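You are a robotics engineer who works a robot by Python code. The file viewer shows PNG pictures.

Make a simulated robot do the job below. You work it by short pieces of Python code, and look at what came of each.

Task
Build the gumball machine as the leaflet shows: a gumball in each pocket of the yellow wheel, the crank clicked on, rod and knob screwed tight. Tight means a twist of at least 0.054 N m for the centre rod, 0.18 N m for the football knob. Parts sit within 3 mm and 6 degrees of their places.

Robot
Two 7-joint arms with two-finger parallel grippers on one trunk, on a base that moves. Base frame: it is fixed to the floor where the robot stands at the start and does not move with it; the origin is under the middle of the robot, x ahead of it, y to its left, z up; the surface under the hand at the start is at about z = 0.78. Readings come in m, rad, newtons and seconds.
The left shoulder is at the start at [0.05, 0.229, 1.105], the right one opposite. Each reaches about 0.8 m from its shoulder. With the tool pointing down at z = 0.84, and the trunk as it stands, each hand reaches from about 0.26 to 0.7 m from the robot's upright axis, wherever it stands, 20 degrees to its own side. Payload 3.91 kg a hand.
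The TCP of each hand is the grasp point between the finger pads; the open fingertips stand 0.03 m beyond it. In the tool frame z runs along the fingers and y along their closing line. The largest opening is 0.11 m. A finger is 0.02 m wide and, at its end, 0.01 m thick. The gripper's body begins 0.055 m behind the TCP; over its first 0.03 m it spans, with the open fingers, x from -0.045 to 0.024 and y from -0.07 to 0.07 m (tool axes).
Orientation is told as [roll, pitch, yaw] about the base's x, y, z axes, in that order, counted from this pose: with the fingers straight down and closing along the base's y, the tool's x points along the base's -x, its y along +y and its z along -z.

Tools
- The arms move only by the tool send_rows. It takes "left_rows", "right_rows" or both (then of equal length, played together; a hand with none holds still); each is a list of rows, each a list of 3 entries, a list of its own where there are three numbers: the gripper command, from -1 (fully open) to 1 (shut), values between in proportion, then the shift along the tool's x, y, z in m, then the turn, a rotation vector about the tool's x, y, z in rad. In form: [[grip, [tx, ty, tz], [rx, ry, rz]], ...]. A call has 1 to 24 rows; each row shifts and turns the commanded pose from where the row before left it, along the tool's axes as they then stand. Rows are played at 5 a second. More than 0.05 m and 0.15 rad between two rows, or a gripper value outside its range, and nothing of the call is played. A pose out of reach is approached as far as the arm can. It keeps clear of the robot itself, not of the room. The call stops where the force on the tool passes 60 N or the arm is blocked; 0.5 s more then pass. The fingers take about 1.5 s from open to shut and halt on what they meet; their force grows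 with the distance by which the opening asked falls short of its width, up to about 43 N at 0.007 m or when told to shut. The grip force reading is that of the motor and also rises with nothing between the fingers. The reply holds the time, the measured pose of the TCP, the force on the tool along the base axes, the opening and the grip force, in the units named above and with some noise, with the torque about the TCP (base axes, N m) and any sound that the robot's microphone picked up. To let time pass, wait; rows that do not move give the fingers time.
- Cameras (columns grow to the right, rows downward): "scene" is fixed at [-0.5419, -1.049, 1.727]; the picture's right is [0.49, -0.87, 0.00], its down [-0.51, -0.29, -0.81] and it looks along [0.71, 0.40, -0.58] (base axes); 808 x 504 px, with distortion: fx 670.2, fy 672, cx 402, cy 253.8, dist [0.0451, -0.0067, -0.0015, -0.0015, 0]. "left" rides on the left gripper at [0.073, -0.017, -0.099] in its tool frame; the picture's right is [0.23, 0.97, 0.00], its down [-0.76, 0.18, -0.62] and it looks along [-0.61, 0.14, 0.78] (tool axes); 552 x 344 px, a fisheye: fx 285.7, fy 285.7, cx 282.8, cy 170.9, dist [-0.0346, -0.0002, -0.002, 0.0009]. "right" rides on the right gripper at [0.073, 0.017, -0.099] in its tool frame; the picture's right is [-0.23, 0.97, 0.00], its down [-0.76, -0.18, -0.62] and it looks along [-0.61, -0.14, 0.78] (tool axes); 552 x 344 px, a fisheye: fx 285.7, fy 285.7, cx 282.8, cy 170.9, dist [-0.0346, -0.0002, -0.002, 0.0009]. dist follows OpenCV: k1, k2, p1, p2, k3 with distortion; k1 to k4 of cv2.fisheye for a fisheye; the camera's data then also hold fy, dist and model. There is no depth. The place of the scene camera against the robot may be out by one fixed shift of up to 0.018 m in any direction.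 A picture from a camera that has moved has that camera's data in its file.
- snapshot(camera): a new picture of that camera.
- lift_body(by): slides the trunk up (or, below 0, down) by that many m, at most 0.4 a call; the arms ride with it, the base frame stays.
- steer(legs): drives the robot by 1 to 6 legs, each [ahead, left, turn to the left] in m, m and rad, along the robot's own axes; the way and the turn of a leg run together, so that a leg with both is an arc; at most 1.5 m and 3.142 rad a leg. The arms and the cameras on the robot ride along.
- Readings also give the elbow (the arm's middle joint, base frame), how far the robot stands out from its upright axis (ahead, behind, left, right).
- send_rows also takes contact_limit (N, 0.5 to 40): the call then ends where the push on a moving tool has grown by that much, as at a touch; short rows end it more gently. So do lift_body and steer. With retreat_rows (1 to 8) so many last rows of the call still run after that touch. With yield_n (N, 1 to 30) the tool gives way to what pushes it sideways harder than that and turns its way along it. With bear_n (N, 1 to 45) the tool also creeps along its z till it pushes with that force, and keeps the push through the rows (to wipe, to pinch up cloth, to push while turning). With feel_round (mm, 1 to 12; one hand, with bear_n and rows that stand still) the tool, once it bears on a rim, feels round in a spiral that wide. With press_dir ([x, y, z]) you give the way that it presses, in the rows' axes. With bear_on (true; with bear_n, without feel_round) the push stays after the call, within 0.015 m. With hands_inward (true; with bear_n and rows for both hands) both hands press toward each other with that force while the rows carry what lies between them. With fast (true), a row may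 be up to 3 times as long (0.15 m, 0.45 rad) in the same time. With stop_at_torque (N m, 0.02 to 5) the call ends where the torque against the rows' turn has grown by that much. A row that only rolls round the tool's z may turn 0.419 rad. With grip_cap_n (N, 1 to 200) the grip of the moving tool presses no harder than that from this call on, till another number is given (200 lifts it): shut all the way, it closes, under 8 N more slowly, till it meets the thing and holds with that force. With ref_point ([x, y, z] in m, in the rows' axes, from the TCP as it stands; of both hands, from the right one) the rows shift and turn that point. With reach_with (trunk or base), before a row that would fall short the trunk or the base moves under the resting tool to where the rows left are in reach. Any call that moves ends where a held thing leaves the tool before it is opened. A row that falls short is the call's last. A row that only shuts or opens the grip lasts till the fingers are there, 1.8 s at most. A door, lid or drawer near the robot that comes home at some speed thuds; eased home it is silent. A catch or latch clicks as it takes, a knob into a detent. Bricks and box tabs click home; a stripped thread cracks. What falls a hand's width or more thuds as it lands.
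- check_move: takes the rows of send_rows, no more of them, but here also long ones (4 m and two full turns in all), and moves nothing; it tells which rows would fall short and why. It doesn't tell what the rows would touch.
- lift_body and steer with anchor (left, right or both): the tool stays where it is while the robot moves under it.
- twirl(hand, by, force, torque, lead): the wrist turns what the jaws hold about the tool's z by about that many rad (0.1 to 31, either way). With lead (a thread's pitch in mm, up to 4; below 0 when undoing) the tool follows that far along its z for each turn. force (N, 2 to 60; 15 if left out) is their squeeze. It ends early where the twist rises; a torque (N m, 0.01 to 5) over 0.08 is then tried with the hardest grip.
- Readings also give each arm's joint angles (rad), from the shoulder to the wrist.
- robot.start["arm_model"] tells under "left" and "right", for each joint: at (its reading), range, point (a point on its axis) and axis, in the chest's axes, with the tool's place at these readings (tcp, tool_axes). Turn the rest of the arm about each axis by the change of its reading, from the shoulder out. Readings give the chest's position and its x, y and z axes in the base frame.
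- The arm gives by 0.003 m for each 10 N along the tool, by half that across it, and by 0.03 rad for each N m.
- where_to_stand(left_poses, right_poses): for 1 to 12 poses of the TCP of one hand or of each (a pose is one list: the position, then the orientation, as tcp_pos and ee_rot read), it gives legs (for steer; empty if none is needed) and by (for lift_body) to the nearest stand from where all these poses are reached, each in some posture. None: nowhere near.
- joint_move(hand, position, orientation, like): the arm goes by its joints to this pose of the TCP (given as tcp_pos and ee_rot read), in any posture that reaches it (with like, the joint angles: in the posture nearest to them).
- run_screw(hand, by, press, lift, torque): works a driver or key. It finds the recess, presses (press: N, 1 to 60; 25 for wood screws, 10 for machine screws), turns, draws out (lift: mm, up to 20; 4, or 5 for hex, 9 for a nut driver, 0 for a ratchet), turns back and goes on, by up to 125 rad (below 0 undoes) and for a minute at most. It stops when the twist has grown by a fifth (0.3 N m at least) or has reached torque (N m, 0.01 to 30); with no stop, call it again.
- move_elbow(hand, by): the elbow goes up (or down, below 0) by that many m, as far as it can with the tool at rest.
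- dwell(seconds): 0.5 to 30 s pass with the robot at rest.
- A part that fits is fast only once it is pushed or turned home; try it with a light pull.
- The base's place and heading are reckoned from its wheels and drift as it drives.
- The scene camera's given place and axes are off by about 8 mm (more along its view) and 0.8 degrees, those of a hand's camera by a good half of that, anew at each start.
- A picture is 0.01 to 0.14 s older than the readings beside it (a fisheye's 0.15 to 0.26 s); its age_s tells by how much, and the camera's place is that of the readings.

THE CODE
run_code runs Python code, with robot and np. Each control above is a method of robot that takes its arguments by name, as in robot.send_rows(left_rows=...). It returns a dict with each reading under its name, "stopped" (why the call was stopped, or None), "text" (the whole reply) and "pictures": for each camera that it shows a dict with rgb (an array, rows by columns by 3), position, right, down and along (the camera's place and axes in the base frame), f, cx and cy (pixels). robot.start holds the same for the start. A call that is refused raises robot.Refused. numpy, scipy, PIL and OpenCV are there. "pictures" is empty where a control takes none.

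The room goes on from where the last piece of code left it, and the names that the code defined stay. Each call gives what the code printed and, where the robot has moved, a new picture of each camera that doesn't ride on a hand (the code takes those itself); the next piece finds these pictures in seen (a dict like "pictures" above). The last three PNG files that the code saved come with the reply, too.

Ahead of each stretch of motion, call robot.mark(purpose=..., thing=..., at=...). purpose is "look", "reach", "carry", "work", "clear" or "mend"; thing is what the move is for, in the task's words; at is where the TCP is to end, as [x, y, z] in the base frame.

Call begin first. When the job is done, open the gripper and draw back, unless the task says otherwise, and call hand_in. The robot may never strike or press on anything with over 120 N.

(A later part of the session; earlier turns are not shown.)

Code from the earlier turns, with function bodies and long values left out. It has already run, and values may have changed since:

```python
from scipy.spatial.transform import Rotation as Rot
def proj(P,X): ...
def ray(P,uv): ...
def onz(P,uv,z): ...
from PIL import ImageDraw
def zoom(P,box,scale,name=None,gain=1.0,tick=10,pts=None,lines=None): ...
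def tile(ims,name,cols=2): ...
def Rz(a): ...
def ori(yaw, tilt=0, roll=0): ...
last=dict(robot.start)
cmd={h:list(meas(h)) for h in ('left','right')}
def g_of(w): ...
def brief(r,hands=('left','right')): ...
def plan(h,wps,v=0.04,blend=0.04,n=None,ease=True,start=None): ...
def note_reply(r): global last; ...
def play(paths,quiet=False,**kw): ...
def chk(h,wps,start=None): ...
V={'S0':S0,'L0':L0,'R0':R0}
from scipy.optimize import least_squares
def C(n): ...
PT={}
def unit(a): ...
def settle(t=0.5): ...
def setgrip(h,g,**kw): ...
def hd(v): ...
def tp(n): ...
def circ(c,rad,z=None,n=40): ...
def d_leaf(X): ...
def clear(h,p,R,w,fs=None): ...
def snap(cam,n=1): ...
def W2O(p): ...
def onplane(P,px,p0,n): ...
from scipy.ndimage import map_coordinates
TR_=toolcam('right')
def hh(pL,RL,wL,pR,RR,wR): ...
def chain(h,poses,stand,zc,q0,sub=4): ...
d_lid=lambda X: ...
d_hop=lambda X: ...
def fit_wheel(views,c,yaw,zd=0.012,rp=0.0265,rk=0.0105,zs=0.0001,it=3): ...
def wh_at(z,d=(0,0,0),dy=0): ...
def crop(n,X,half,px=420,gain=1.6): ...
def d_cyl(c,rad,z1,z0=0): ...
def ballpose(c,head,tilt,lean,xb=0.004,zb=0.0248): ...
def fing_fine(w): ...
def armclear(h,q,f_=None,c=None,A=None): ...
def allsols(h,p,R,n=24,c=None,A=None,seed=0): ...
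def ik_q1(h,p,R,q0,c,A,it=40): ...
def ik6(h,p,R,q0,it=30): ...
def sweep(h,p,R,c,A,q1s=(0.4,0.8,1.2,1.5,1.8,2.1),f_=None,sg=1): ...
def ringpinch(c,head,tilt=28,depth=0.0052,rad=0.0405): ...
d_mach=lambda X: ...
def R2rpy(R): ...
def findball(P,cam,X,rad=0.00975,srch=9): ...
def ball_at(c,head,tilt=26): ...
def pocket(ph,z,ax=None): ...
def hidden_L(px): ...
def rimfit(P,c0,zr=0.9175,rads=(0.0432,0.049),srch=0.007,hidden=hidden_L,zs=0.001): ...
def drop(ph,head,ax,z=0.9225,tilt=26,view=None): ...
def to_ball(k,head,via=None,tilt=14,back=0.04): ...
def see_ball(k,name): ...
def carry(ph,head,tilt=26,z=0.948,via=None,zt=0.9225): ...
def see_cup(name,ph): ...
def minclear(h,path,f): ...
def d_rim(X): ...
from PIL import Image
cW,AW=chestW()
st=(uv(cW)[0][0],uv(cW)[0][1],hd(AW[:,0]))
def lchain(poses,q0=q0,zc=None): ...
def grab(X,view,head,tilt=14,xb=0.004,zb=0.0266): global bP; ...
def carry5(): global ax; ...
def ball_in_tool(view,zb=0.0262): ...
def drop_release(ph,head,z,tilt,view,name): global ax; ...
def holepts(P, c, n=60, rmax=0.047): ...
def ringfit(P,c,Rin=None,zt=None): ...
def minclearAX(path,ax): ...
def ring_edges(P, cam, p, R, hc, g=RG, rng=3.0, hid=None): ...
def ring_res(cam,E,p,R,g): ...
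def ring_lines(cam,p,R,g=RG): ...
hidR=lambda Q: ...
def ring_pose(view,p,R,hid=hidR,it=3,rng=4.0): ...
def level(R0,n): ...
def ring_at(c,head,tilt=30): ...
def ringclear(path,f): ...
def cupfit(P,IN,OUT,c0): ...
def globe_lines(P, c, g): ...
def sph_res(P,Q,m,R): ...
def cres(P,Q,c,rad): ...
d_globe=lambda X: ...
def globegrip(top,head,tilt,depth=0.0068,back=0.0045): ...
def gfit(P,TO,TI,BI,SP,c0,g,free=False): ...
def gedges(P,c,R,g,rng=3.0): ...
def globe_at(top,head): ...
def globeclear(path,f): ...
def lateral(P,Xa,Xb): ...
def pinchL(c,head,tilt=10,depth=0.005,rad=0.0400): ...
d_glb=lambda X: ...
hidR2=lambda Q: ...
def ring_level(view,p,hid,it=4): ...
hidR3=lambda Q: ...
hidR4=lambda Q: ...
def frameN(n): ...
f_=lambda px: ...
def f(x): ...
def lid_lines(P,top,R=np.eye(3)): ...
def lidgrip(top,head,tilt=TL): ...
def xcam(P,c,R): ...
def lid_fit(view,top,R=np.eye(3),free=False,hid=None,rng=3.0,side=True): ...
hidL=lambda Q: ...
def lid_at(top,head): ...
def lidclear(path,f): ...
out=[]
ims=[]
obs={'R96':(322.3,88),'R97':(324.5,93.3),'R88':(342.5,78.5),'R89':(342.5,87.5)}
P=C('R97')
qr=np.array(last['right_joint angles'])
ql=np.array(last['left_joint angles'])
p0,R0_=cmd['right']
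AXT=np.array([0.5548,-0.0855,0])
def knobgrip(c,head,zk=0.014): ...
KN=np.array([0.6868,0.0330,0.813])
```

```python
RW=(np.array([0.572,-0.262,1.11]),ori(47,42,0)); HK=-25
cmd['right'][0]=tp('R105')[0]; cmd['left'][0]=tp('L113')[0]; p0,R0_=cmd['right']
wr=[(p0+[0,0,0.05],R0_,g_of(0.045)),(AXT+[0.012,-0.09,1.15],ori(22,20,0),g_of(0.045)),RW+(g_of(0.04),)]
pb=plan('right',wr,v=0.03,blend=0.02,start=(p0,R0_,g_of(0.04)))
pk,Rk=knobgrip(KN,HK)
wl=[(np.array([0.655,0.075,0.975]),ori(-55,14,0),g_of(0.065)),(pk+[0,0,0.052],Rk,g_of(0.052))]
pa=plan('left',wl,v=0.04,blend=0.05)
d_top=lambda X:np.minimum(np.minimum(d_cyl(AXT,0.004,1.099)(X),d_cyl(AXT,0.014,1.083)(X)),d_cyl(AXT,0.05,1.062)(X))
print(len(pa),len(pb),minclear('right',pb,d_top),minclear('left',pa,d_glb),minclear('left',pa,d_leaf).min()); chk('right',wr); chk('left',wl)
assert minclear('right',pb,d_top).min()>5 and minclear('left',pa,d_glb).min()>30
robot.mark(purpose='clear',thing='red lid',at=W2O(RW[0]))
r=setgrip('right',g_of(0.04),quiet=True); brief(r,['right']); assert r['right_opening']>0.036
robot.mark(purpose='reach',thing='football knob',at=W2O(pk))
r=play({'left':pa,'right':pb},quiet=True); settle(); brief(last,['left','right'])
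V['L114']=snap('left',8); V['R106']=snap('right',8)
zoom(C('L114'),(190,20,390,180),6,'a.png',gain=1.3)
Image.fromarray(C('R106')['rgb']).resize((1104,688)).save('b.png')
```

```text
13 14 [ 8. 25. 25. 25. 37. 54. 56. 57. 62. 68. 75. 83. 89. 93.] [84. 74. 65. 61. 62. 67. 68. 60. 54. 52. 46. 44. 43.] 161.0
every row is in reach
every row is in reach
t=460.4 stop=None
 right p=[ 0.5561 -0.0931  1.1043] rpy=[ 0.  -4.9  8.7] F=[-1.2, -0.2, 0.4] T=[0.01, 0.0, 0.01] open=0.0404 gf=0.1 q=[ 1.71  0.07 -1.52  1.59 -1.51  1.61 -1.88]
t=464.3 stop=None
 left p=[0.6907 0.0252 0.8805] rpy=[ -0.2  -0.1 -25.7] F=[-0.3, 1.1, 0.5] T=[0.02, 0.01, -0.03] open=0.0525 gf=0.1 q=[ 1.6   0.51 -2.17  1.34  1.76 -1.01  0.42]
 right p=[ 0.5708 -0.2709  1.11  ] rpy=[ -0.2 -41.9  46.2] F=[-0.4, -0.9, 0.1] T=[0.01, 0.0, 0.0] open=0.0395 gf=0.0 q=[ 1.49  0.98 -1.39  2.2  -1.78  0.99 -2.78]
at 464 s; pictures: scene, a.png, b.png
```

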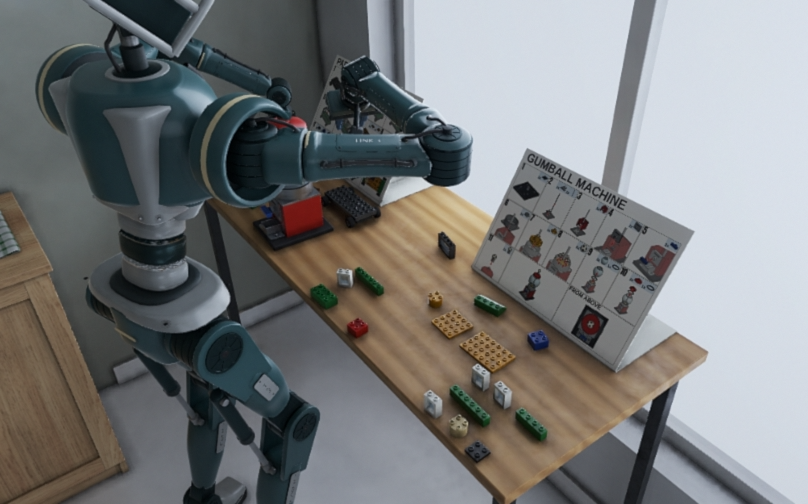

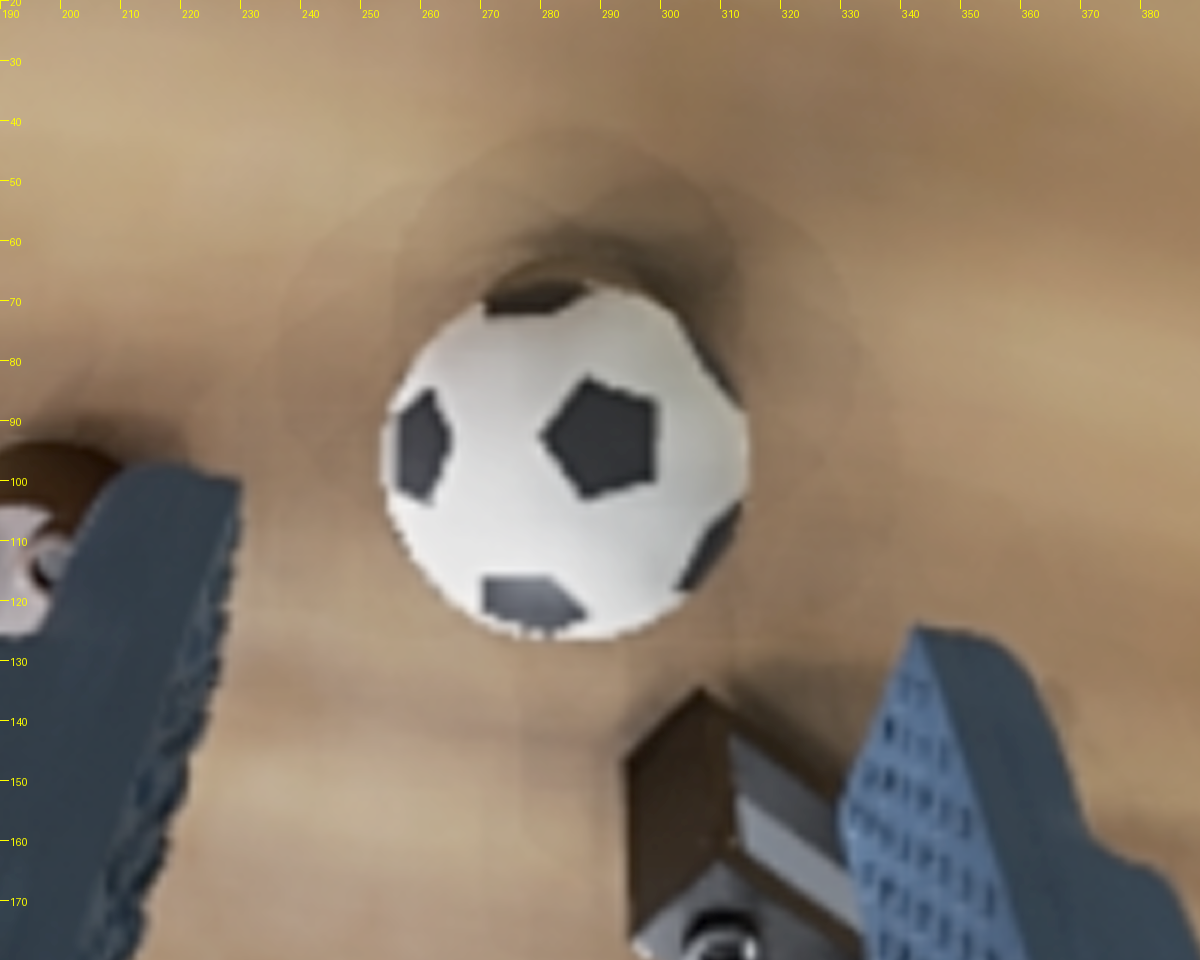

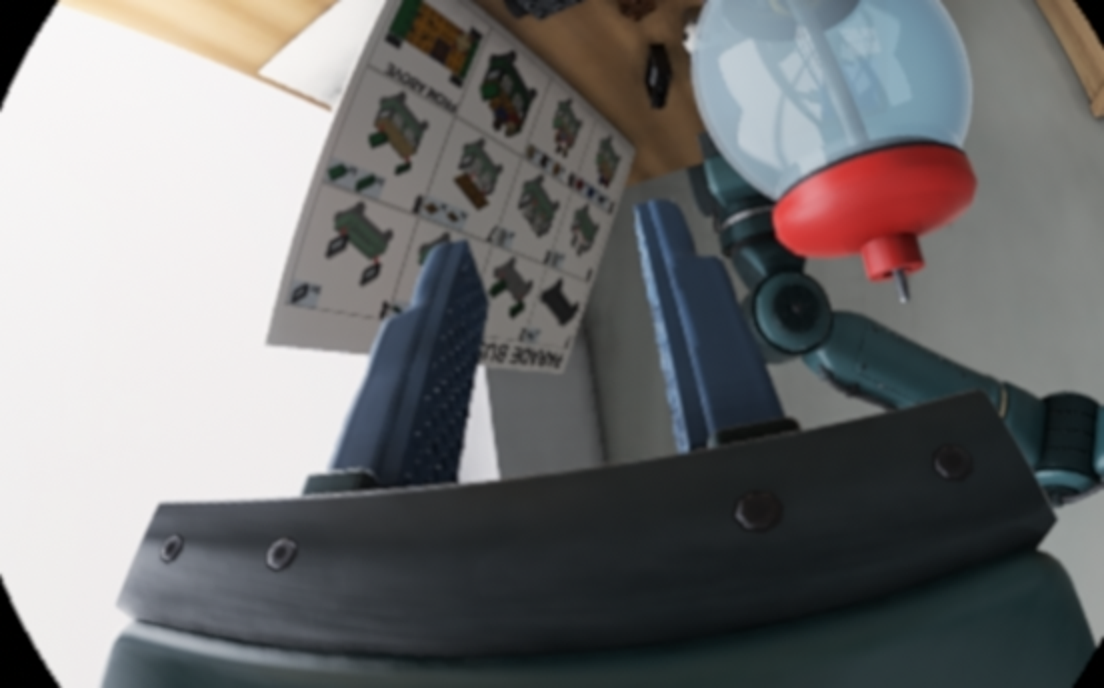

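```python
def ballfit(view,X,rad,hid=None,rng=3.0):
    P=C(view); q=proj(P,X[None])[0]; d=X-P['position']; D=np.linalg.norm(d); d/=D; al=np.arcsin(rad/D); g=P['rgb'].astype(float)
    for it in range(3):
        e1=np.cross(d,[0,0,1.]); e1/=np.linalg.norm(e1); e2=np.cross(d,e1); Q=[]
        for t in np.linspace(0,2*np.pi,48,endpoint=False):
            u=np.cos(t)*e1+np.sin(t)*e2; aa=al+np.arange(-rng,rng+0.01,0.2)/P['f']; xy=proj(P,P['position']+np.cos(aa)[:,None]*d+np.sin(aa)[:,None]*u)
            v=map_coordinates(g[...,2],[xy[:,1],xy[:,0]],order=1); dv=-np.diff(v); k=np.argmax(np.convolve(dv,[1,2,3,2,1],'same'))
            if v[0]-v[-1]>35:
                w=np.maximum(dv,0)*(abs(np.arange(len(dv))-k)<=5); Q.append(w@((xy[1:]+xy[:-1])/2)/w.sum())
        Q=np.array(Q)
        if hid is not None: Q=Q[~hid(Q)]
        v=ray(P,Q); v/=np.linalg.norm(v,axis=1)[:,None]
        s=least_squares(lambda x:(np.arccos(v@((d+x[0]*e1+x[1]*e2)/np.linalg.norm(d+x[0]*e1+x[1]*e2)))-x[2])*P['f'],[0,0,al],x_scale=0.001,loss='soft_l1',f_scale=0.3)
        d=d+s.x[0]*e1+s.x[1]*e2; d/=np.linalg.norm(d); al=s.x[2]; rng=2.0
    return P['position'],d,al,Q
for k in ('L114','L45','L39','L37','R97','R89'):
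    o,d,al,Q=ballfit(k,KN,0.0185,rng=4 if k!='L114' else 3.5); D=(0.813-o[2])/d[2]; print(k,len(Q),np.round(o+D*d,4),'dia',round(2000*D*np.sin(al),1))
P=C('L45'); ax_=np.array([0,0,1.]); n=unit(hd(KN-P['position']))
pts=onplane(P,np.array([(105.8,100),(125.3,100),(115.5,106),(106,89),(125.5,87),(116,56.5)]),KN,n); print(np.round((pts-KN)*1000,1))
P=C('L114'); print(np.round((onz(P,np.array([(307,134),(294,147),(330,150)],float),0.78)-KN)*1000),np.round((onz(P,np.array([(310,163),(295.5,176)],float),0.82)-KN)*1000))
```

```text
L114 32 [0.686  0.0343 0.813 ] dia 35.4
L45 27 [0.6846 0.0301 0.813 ] dia 35.6
L39 22 [0.6861 0.0311 0.813 ] dia 35.9
L37 28 [0.687  0.0312 0.813 ] dia 35.7
R97 34 [0.6862 0.0337 0.813 ] dia 35.9
R89 17 [0.6873 0.0331 0.813 ] dia 35.0
[[ -0.7   9.8 -30.1]
 [  0.9 -12.9 -33.8]
 [  0.1  -1.  -39.3]
 [ -0.6   8.7 -17.1]
 [  0.9 -13.7 -18.1]
 [  0.2  -3.5  18. ]]
[[ 47.  10. -33.]
 [ 57.  -2. -33.]
 [ 65.  26. -33.]] [[45.  9.  7.]
 [54. -2.  7.]]
at 464 s; pictures: none, as the robot has not moved
```

```python
o,d,al,Q=ballfit('L114',KN,0.0178); KN=o+d*(0.813-o[2])/d[2]
pk,Rk=knobgrip(KN,HK); a,b=tp('L114'); cmd['left'][0]=a; e0=a-pk
print(np.round(e0*1000,1),np.round(np.degrees(Rot.from_matrix(b@Rk.T).as_rotvec()),2))
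Rk=Rot.from_rotvec(-Rot.from_matrix(b@Rk.T).as_rotvec()*[1,1,0]).as_matrix()@Rk
r=play({'left':[(pk+e0*[s_**2,s_**2,s_],Rk,g_of(0.048)) for s_ in (0.72,0.38,0.14,0.03,0)]},quiet=True); brief(r,['left'])
V['L115']=snap('left',8); a,b=tp('L115'); o,d,al,Q=ballfit('L115',KN,0.0178,hid=lambda Q:(Q[:,1]>110)&((Q[:,0]<245)|(Q[:,0]>315)))
k1=b.T@(o+d*0.01785/np.sin(al)-a); k2=b.T@(o+d*(0.813-o[2])/d[2]-a); print('by size',np.round(k1*1000,1),'by height',np.round(k2*1000,1),np.round(b[:,2],4))
zoom(C('L115'),(190,50,390,210),6,'a.png',gain=1.3,pts=Q)
```

```text
[ 0.4 -0.4 52.6] [-0.15  0.02  0.4 ]
t=465.9 stop=None
 left p=[0.6915 0.0246 0.8268] rpy=[ -0.3   0.1 -25.6] F=[-0.2, -0.5, 0.4] T=[-0.03, 0.01, 0.0] open=0.0481 gf=0.0 q=[ 1.47  0.46 -2.16  1.22  1.72 -0.95  0.39]
by size [ 0.5  0.9 15.9] by height [ 1.9  0.6 13.8] [-0.0018 -0.0026 -1.    ]
at 466 s; pictures: scene, a.png
```

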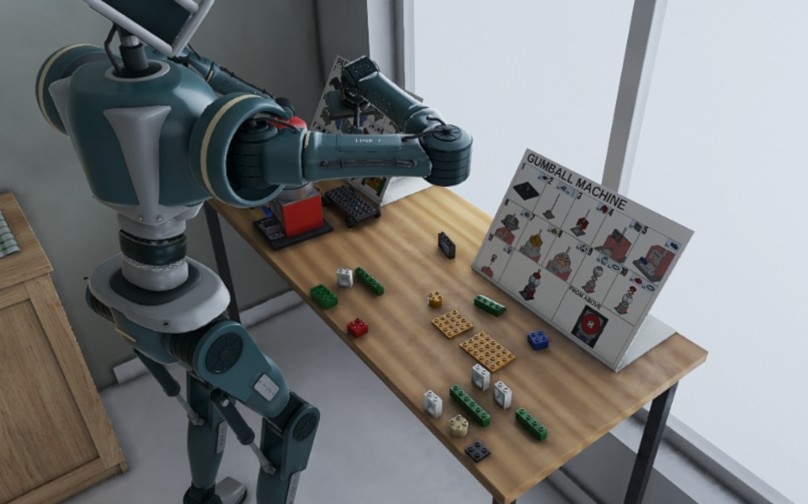

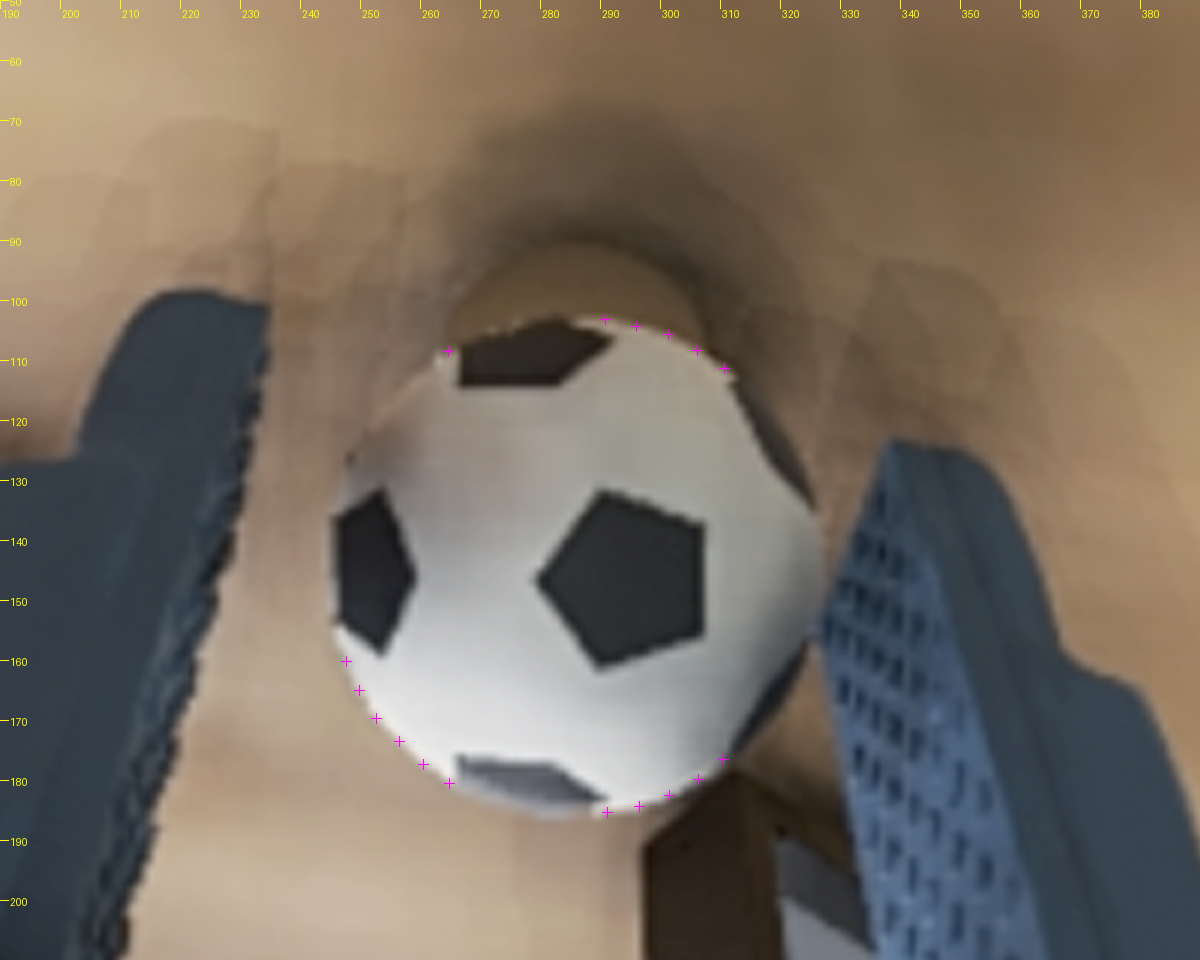

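```python
p0,R0_=cmd['left']
r=play({'left':[(p0+0.0007*R0_[:,1],R0_,g_of(0.042))]},quiet=True)
r=setgrip('left',1,grip_cap_n=30,quiet=True); brief(r,['left'])
V['L116']=snap('left',8); a,b=tp('L116'); o,d,al,Q=ballfit('L116',a+b@[0,0.0003,0.0168],0.018,hid=lambda Q:(Q[:,1]>115)&((Q[:,0]<255)|(Q[:,0]>308)))
kP=b.T@(o+d*0.018/np.sin(al)-a); print('by size',np.round(kP*1000,1),np.round(b[:,2],4))
P=C('L116'); kc=a+b@kP
zoom(P,(190,50,390,210),6,'a.png',gain=1.3,pts=Q,lines=[proj(P,circ(kc-[0,0,0.032],0.0112))])
```

```text
t=467.8 stop=None
 left p=[0.6917 0.0243 0.8275] rpy=[ -0.3   0.1 -25.6] F=[-0.3, 0.2, 0.6] T=[0.01, 0.03, 0.01] open=0.0342 gf=25.6 q=[ 1.47  0.46 -2.15  1.22  1.72 -0.95  0.39]
by size [ 0.1  0.1 16.9] [-0.0036 -0.0021 -1.    ]
at 468 s; pictures: scene, a.png
```

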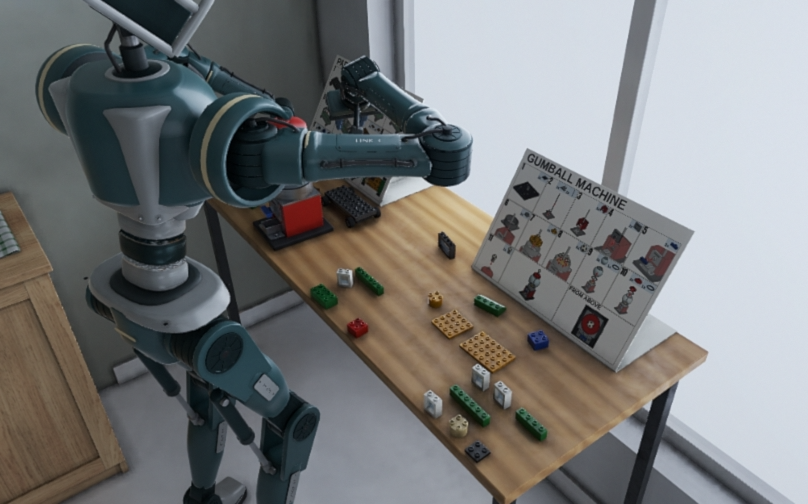

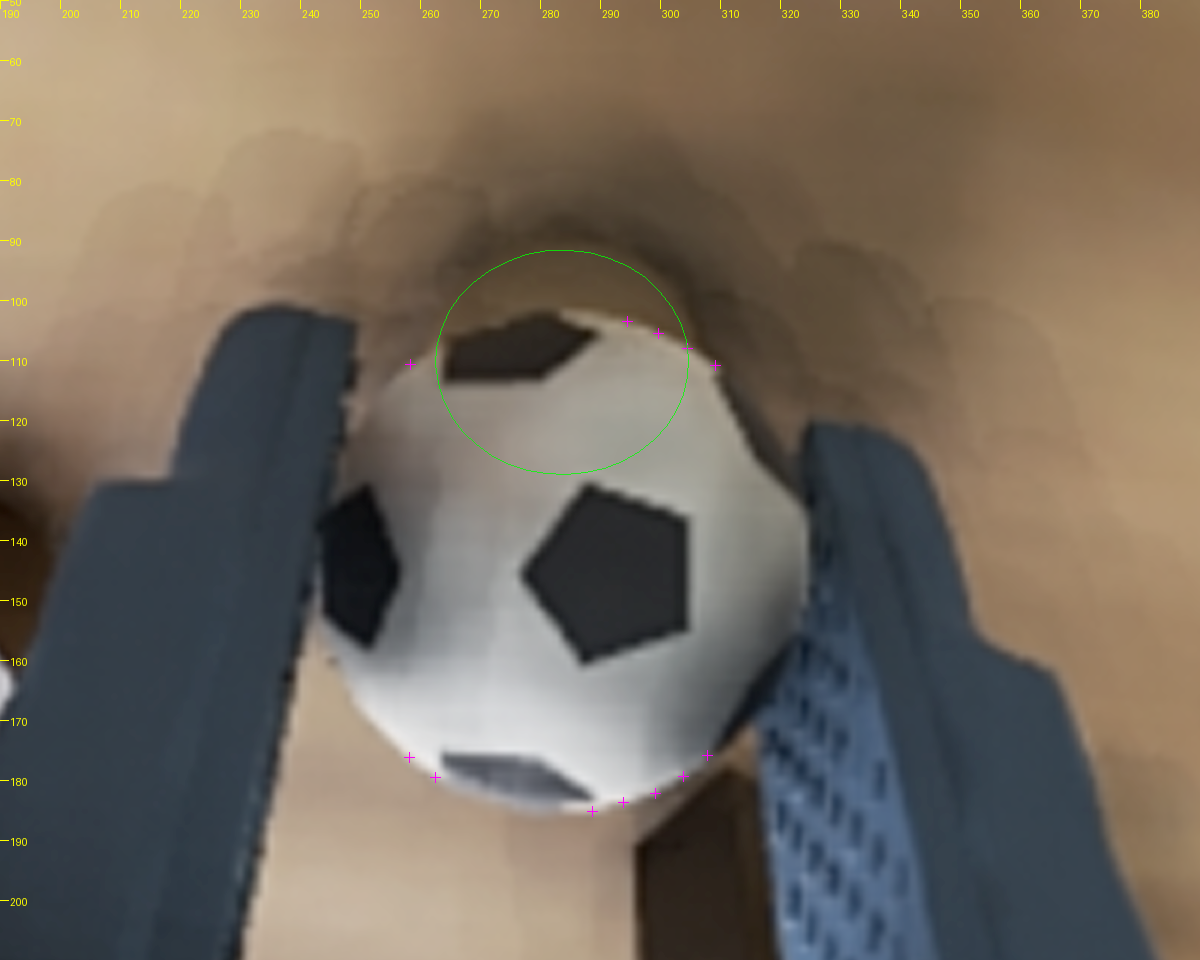

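```python
HKP=-20; kB=np.array([0,0,0.0494])
cmd['left'][0]=a; Rv=cmd['left'][1]; Rp=Rz(HKP-HK)@Rv
wl=[(a+[0.004,0.008,0.10],Rv,1),(np.array([0.685,0.035,1.16]),Rv,1),(AXT+[0,0,1.170]+0.03*unit(42),Rp,1),(AXT+[0,0,1.163],Rp,1)]
pa=plan('left',wl,v=0.04,blend=0.06)
def knobclear(path,f):
    th=np.linspace(0,6.283,24); U=np.c_[0.0113*np.cos(th),0.0113*np.sin(th),0*th+0.0494]
    return np.round([1000*f(p+U@R.T).min() for p,R,g in path])
c1=minclear('left',pa,d_glb); c2=knobclear(pa,d_top); c3=minclear('left',pa,d_top); print(len(pa),c1,c2,c3); chk('left',wl)
assert c1.min()>30 and c2.min()>12 and c3.min()>20
robot.mark(purpose='carry',thing='football knob',at=W2O(AXT+[0,0,1.146]))
r=play({'left':pa},quiet=True); settle(); brief(last,['left'])
V['L117']=snap('left',8); V['R107']=snap('right',8)
zoom(C('L117'),(190,10,380,200),6,'a.png',gain=1.3)
zoom(C('R107'),(400,105,510,215),10,'b.png',gain=1.3)
```

```text
14 [ 50.  49.  51.  56.  71.  85.  95. 112. 117. 104.  90.  85.  82.  79.] [119. 122. 124. 124. 123. 121. 119. 116. 103.  78.  58.  33.  18.  16.] [ 67.  70.  72.  72.  71.  78.  98. 102.  98.  82.  60.  41.  37.  36.]
every row is in reach
t=471.6 stop=None
 left p=[ 0.5578 -0.0917  1.1649] rpy=[ -0.2   0.2 -20.6] F=[0.0, 0.0, -0.1] T=[0.0, -0.02, 0.02] open=0.0342 gf=25.7 q=[ 2.2   0.44 -1.92  1.8   2.11 -1.41  0.96]
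at 472 s; pictures: scene, a.png, b.png
```

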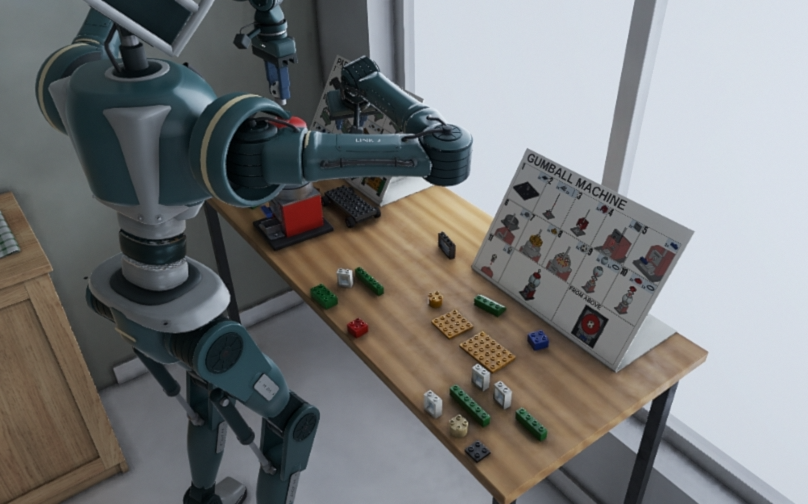

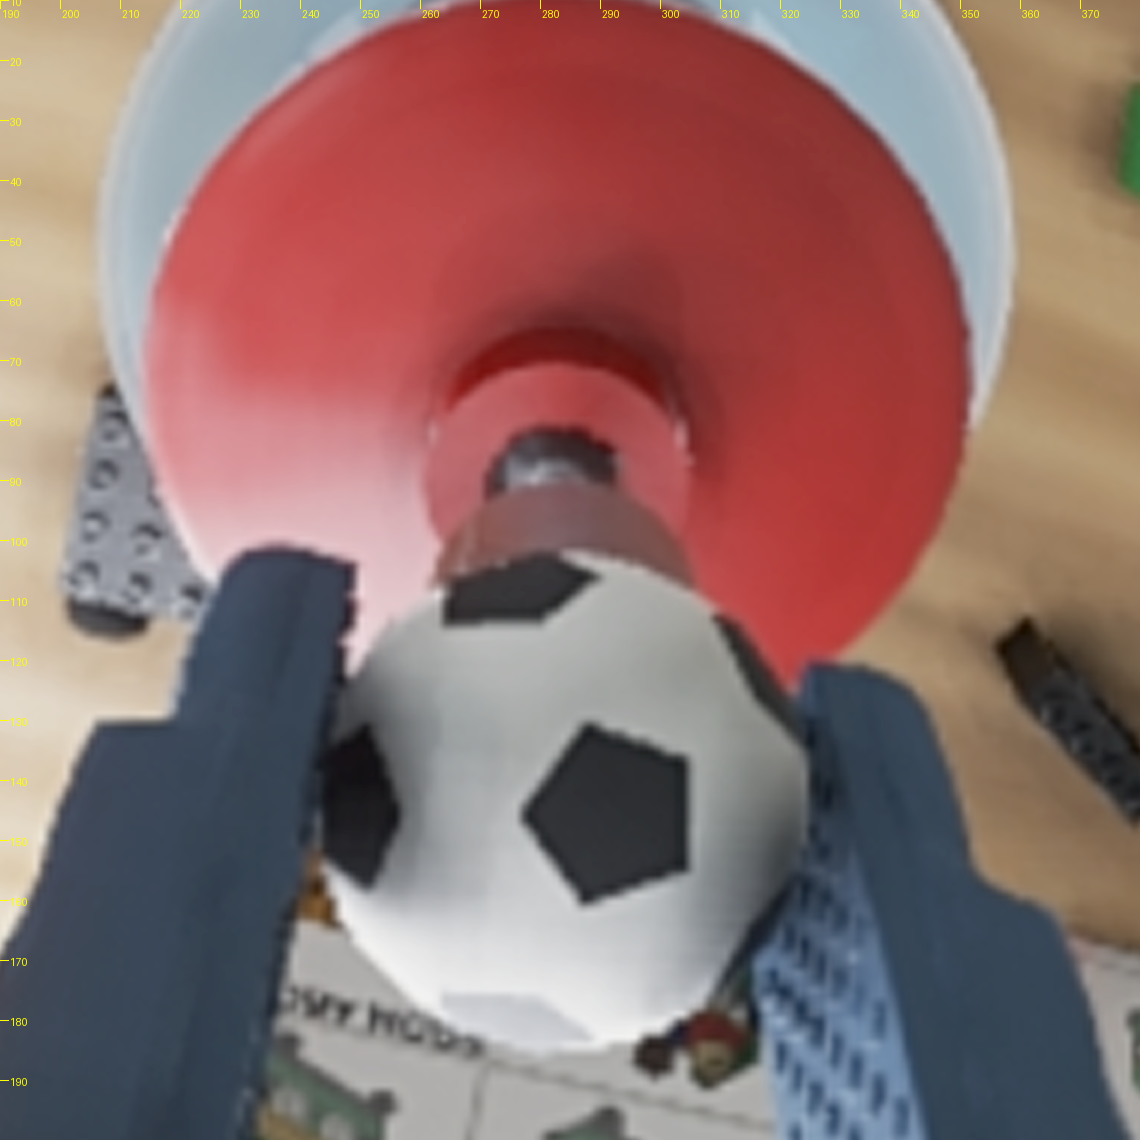

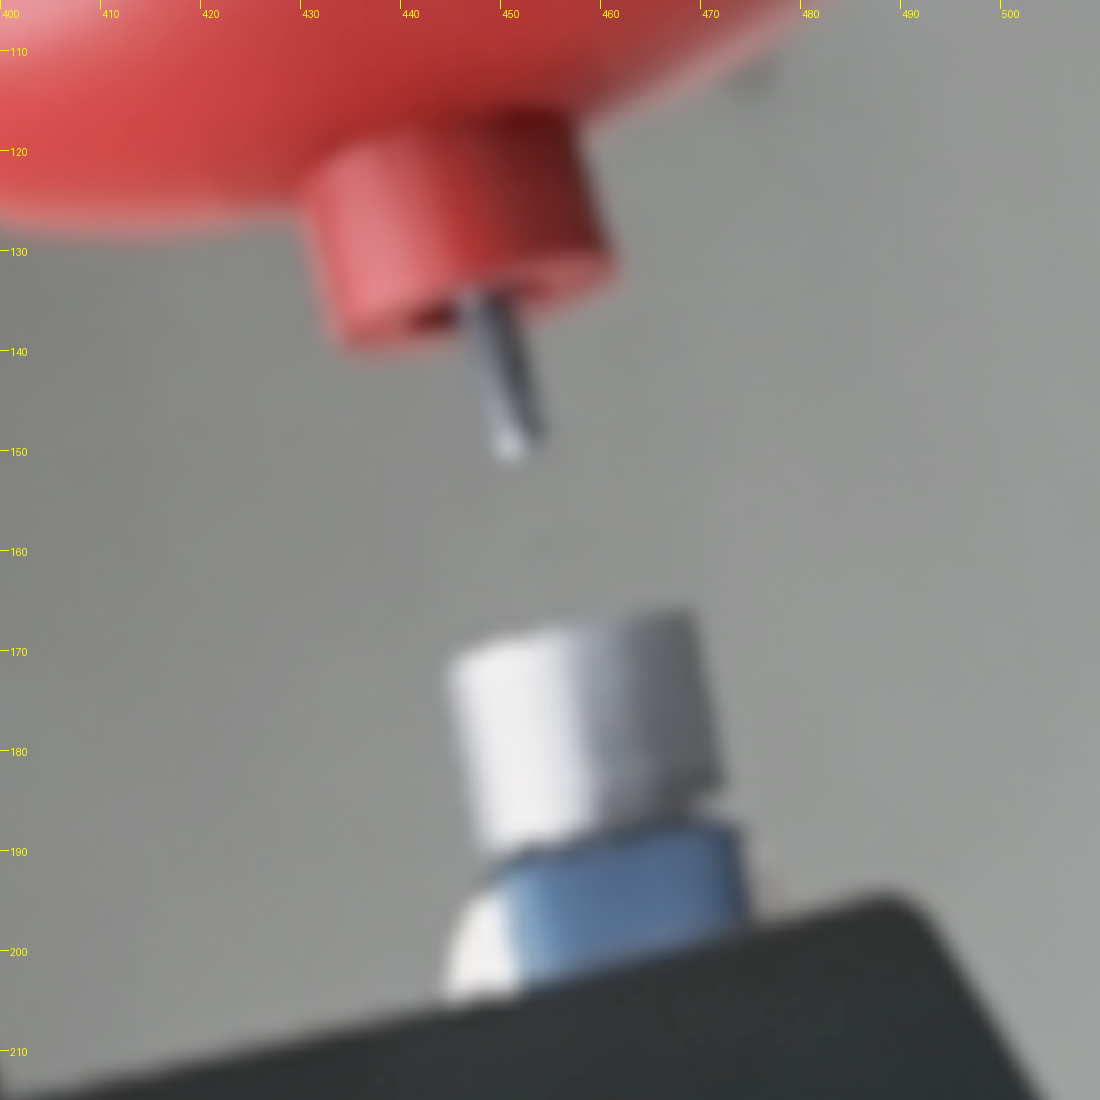

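```python
PR=C('R107'); nb=unit(hd(AXT-PR['position'])); nl=np.cross([0,0,1.],nb)
def sideR(px,P=None): X=onplane(P or PR,np.array(px,float),AXT,nb); return np.round(np.c_[(X-AXT)@nl,X[:,2]]*1000,1)
print('right cam lateral dir',np.round(nl,3)); print(sideR([(451.6,150),(448,135),(447.3,134.6),(444.5,171),(469.3,165.5),(448,189.5),(472.3,184),(433,138.5),(461.8,131.3)]))
P=C('L117'); a,b=tp('L117')
hubp=[(261,88),(266,77),(283,70.2),(299,76.5),(305,88),(303.5,98),(262.5,98)]
s=least_squares(lambda x:cres(P,hubp,np.r_[x,1.0835],0.0138),AXT[:2],x_scale=0.001); hubL=np.r_[s.x,1.0835]; print('hub in tool',np.round(b.T@(hubL-a)*1000,1),np.round(s.fun,1))
stp=[(262.5,107),(268,97),(284,90.7),(299,97),(305.5,107)]
s=least_squares(lambda x:cres(P,stp,a+b@np.r_[x,0.0494],0.0113),[0,0],x_scale=0.001); print('stem bottom in tool',np.round(s.x*1000,2),np.round(s.fun,1)); sb=a+b@np.r_[s.x,0.0494]
rodL=onz(P,np.array([[281.8,88.5]]),1.082)[0]
n2,o2=lateral(P,sb,hubL); print(n2,o2*1000,lateral(P,sb,rodL)[1]*1000,'stem - hub',np.round((sb-hubL)*1000,1),np.round(b[:,2],4))
```

```text
right cam lateral dir [-0.963  0.271  0.   ]
[[  -1.9 1098.4]
 [  -1.8 1084.8]
 [  -2.4 1084.3]
 [ -12.7 1114.7]
 [  11.2 1115.2]
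 [ -12.7 1131. ]
 [  10.6 1131.1]
 [ -16.5 1084.4]
 [  11.8 1084.8]]
hub in tool [-1.1 -0.1 80.1] [-0.1 -0.3  0.  -0.  -0.3 -0.4 -0.3]
stem bottom in tool [0.18 0.2 ] [-0.3 -0.1 -0.1  0.4 -0.7]
[ 0.1159  0.9933 -0.    ] 0.5333864428874395 1.25359977347283 stem - hub [-1.   0.6 30.7] [-0.0043  0.0011 -1.    ]
at 472 s; pictures: none, as the robot has not moved
```

```python
p0,R0_=cmd['left']; dxy=np.array([0.0008,-0.0010,0])
r=play({'left':[(p0+dxy+[0,0,-d],R0_,1) for d in (0.005,0.010,0.013)]},quiet=True); settle(); brief(last,['left'])
V['L118']=snap('left',8); V['R108']=snap('right',8); print(np.round((tp('L118')[0]-tp('L117')[0])*1000,1))
zoom(C('L118'),(230,50,340,140),10,'a.png',gain=1.3)
zoom(C('R108'),(420,115,490,190),15,'b.png',gain=1.1)
```

```text
t=473.1 stop=None
 left p=[ 0.5569 -0.0914  1.1517] rpy=[ -0.1   0.2 -20.6] F=[-0.7, -0.3, -0.5] T=[-0.01, -0.04, -0.02] open=0.0342 gf=26.0 q=[ 2.18  0.44 -1.93  1.82  2.09 -1.39  0.97]
[ -1.   -1.7 -12.2]
at 473 s; pictures: scene, a.png, b.png
```

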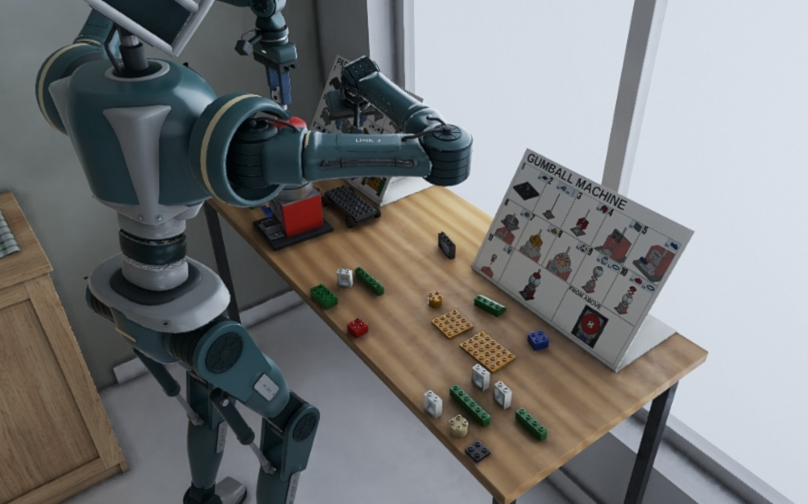

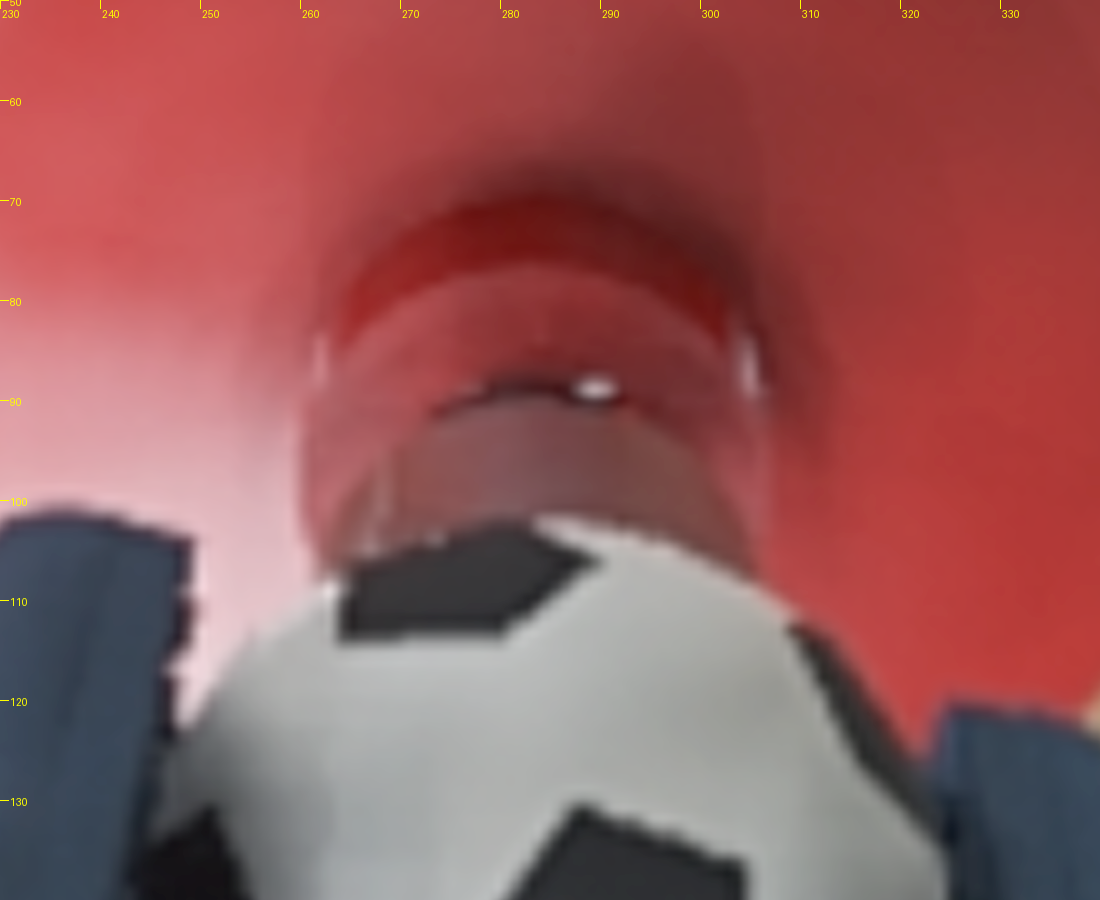

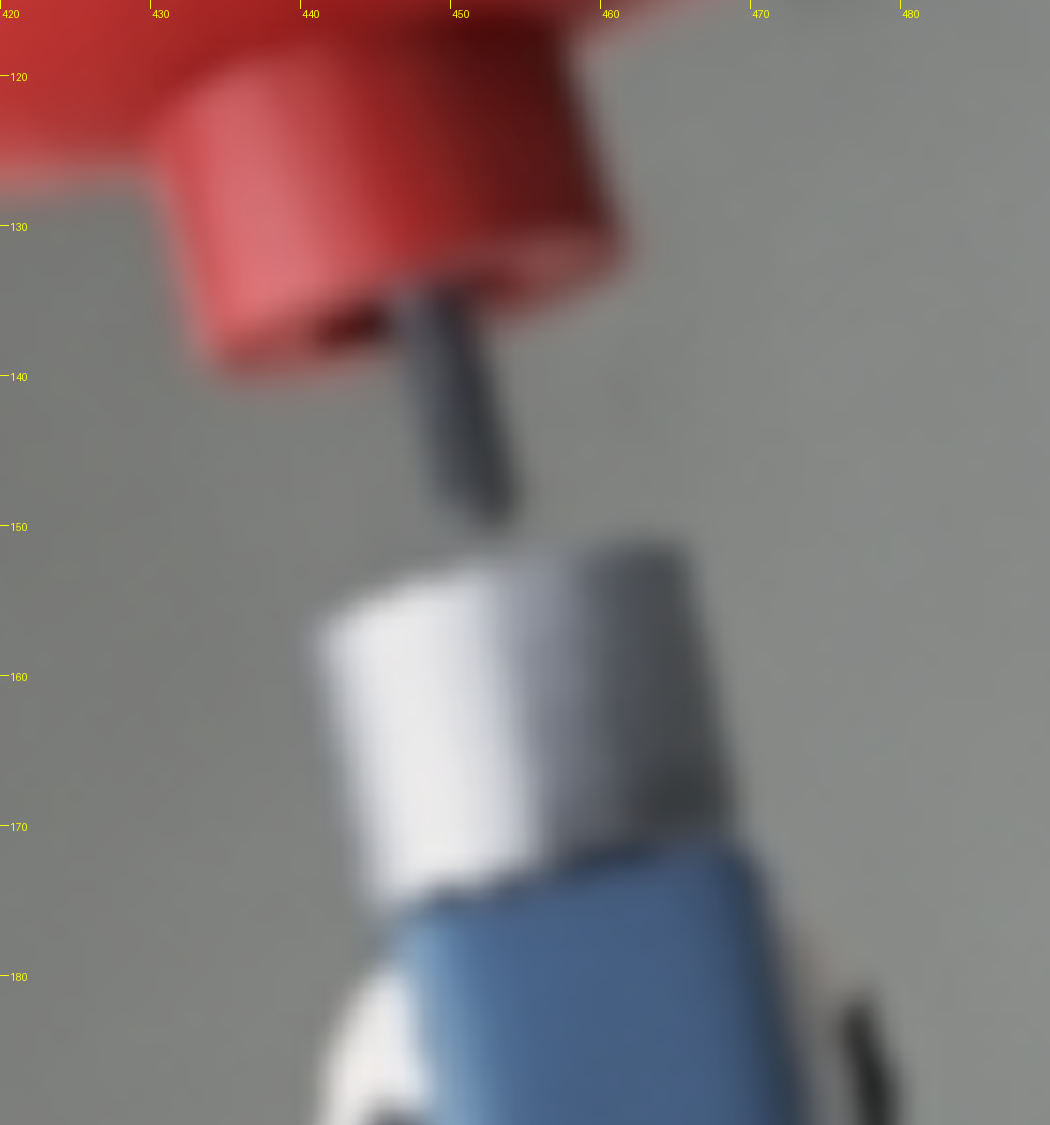

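```python
PR=C('R108'); print(sideR([(451.7,148),(441,157),(465.7,151),(452.2,150.3)]))
p0,R0_=cmd['left']; dxy=np.array([0.0002,-0.0003,0])
r=play({'left':[(p0+dxy+[0,0,-d],R0_,1) for d in (0.002,0.004,0.006,0.008,0.010,0.012,0.014)]},contact_limit=3)
V['L119']=snap('left',8); V['R109']=snap('right',8); print(np.round((tp('L119')[0]-tp('L118')[0])*1000,1))
zoom(C('L119'),(230,50,340,190),7,'a.png',gain=1.3)
zoom(C('R109'),(420,115,490,190),15,'b.png',gain=1.1)
```

```text
[[  -1.4 1096.8]
 [ -13.2 1102.2]
 [  10.8 1102.4]
 [  -1.5 1098.9]]
  > left joints allow a turn about the tool's z of: [4.014, -2.443]
  > stops so far: 1
t=474.7 stop=None
 left p=[ 0.5582 -0.0935  1.1368] rpy=[ -0.2   0.2 -20.6] F=[-1.2, -0.1, 2.2] T=[-0.01, 0.02, 0.02] open=0.0342 gf=25.7 q=[ 2.15  0.44 -1.94  1.83  2.06 -1.36  0.98]
  err left [-0.2 -0.8  0.8] [-0.31  0.25  0.47]
[  1.7  -0.5 -14.8]
at 475 s; pictures: scene, a.png, b.png
```

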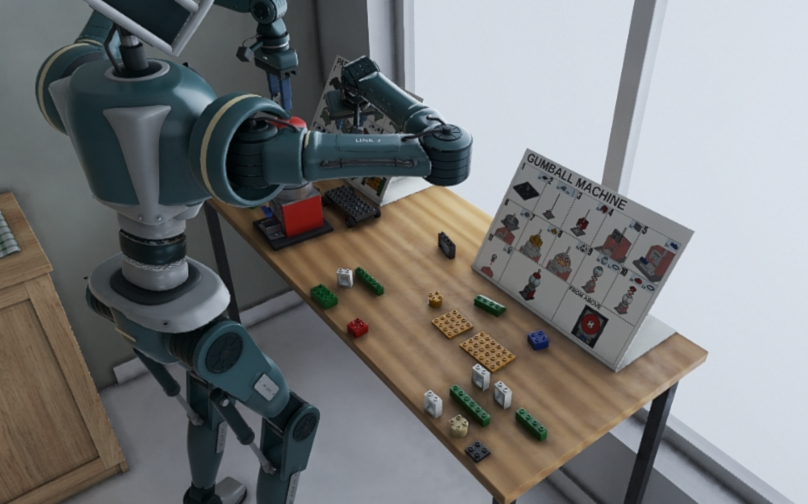

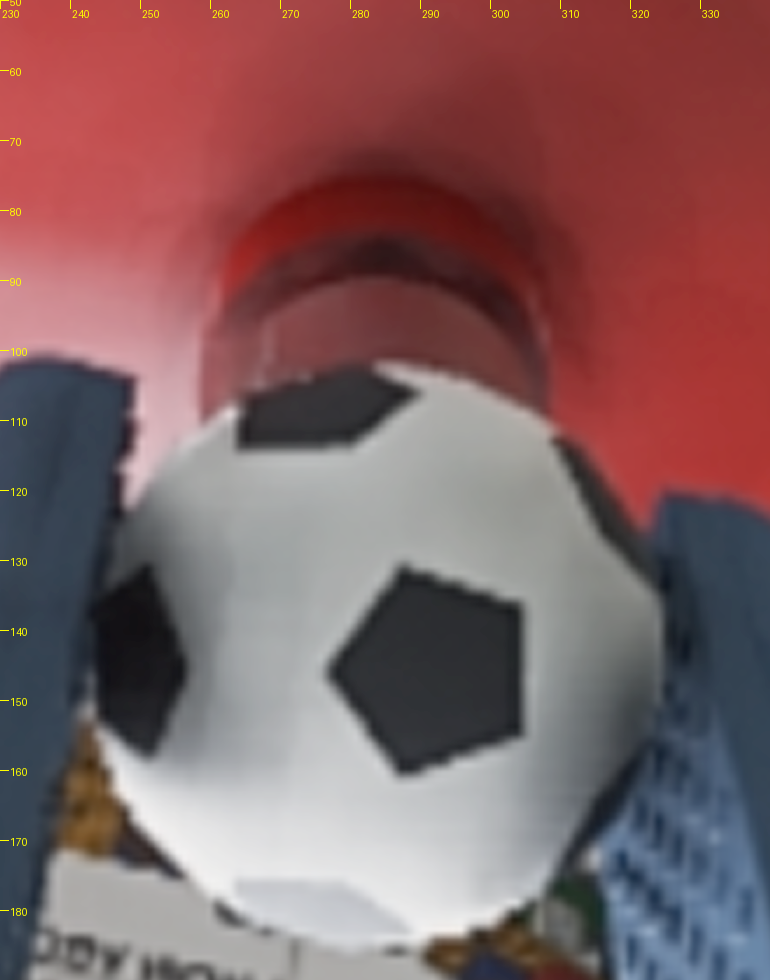

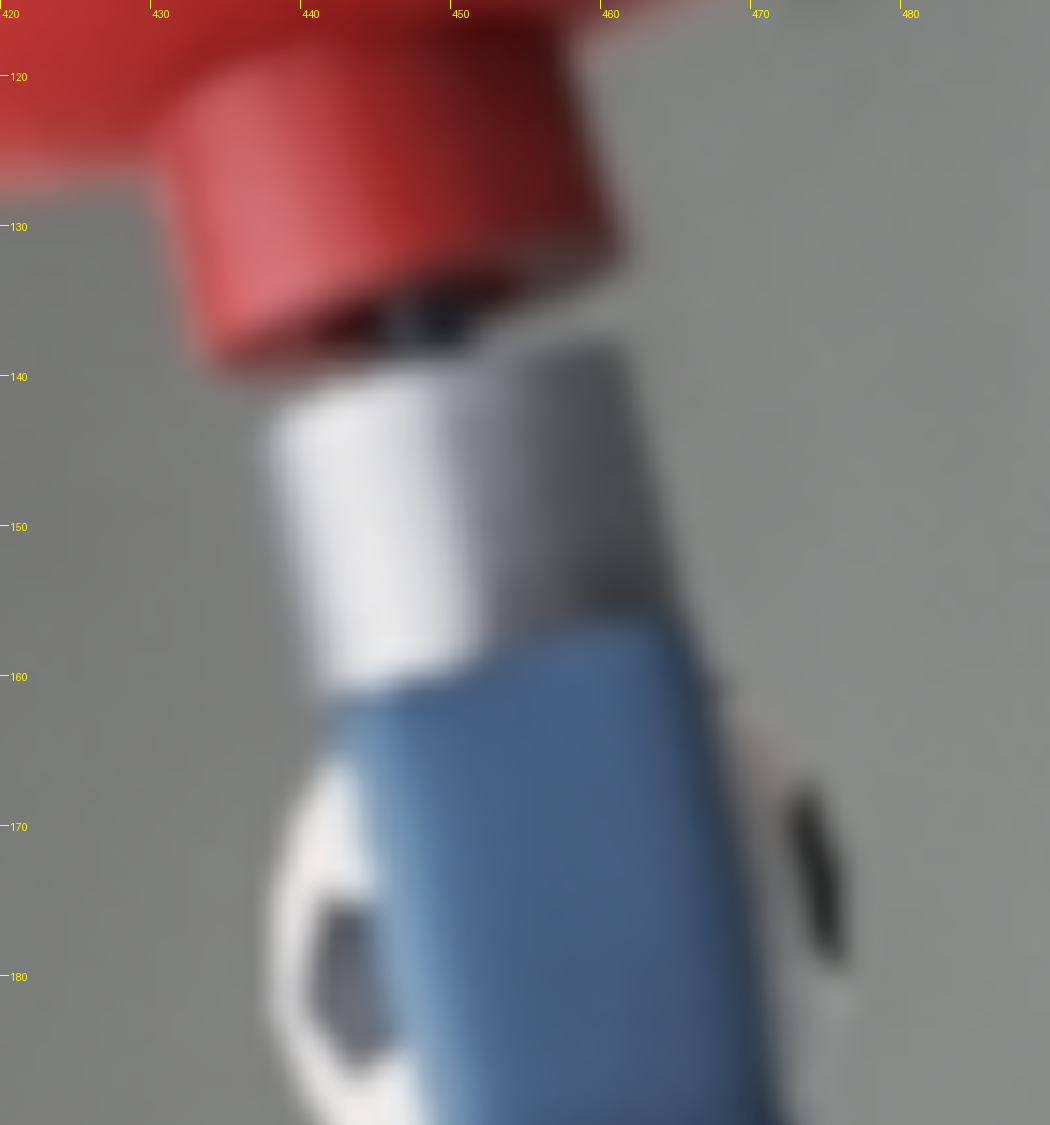

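```python
def gap(view,ys=None):
    P=C(view); zs=np.arange(1.078,1.100,0.0002); out=[]
    for lat in (0.0085,):
        X=np.array([AXT+nl*(lat-0.0017)+[0,0,z] for z in zs]); q=proj(P,X); g=P['rgb'].astype(float)
        out.append(np.stack([map_coordinates(g[...,c],[q[:,1],q[:,0]],order=1) for c in range(3)],1))
    return zs,out[0]
robot.mark(purpose='work',thing='football knob',at=W2O(AXT+[0,0,1.132]))
r=robot.twirl(hand='left',by=6.3,force=20,torque=0.23,lead=1.0); note_reply(r); print(r['text'][:1800])
V['R110']=snap('right',8); V['L120']=snap('left',6)
tile([zoom(C(k),(420,115,490,190),10,gain=1.1) for k in ('R109','R110')],'a.png')
Image.fromarray(C('L120')['rgb']).resize((1104,688)).save('b.png')
```

```text
time_s: 492.8
left_tcp_pos: [0.5578, -0.0921, 1.1358]
left_ee_rot: [-0.006, -0.002, 2.758]
left_wrist_force: [-0.1, -0.2, -0.2]
left_mean force: [-0.16, 0.01, 0.0]
left_wrist_torque: [0.0, -0.03, 0.0]
left_opening: 0.0527
left_grip_force: 0.1
left_joint angles: [1.576, 0.457, -1.253, 1.831, 1.663, -1.883, -2.028]
left_elbow: [0.5166, 0.1924, 1.2343]
right_tcp_pos: [0.5708, -0.2708, 1.1099]
right_ee_rot: [-0.004, -0.732, 0.806]
right_wrist_force: [0.2, 0.0, -0.7]
right_mean force: [-0.06, 0.14, 0.02]
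right_wrist_torque: [0.01, 0.01, -0.03]
right_opening: 0.0395
right_grip_force: 0.0
right_joint angles: [1.492, 0.981, -1.386, 2.194, -1.778, 0.997, -2.784]
right_elbow: [0.3294, -0.6175, 1.2136]
trunk travel left (down, up): [-0.449, 0.054]
robot x, y, heading: [0.1453, -0.1188, -0.108]
stands out: [0.508, 0.295, 0.412, 0.538]
chest position: [0.1453, -0.1193, 1.2258]
chest axes: [[0.9943, -0.107, 0.0], [0.107, 0.9943, 0.0], [0.0, 0.0, 1.0]]
stops so far: 1
fingers rolled: 6.301
strokes: 3
at 493 s; pictures: scene, a.png, b.png
```

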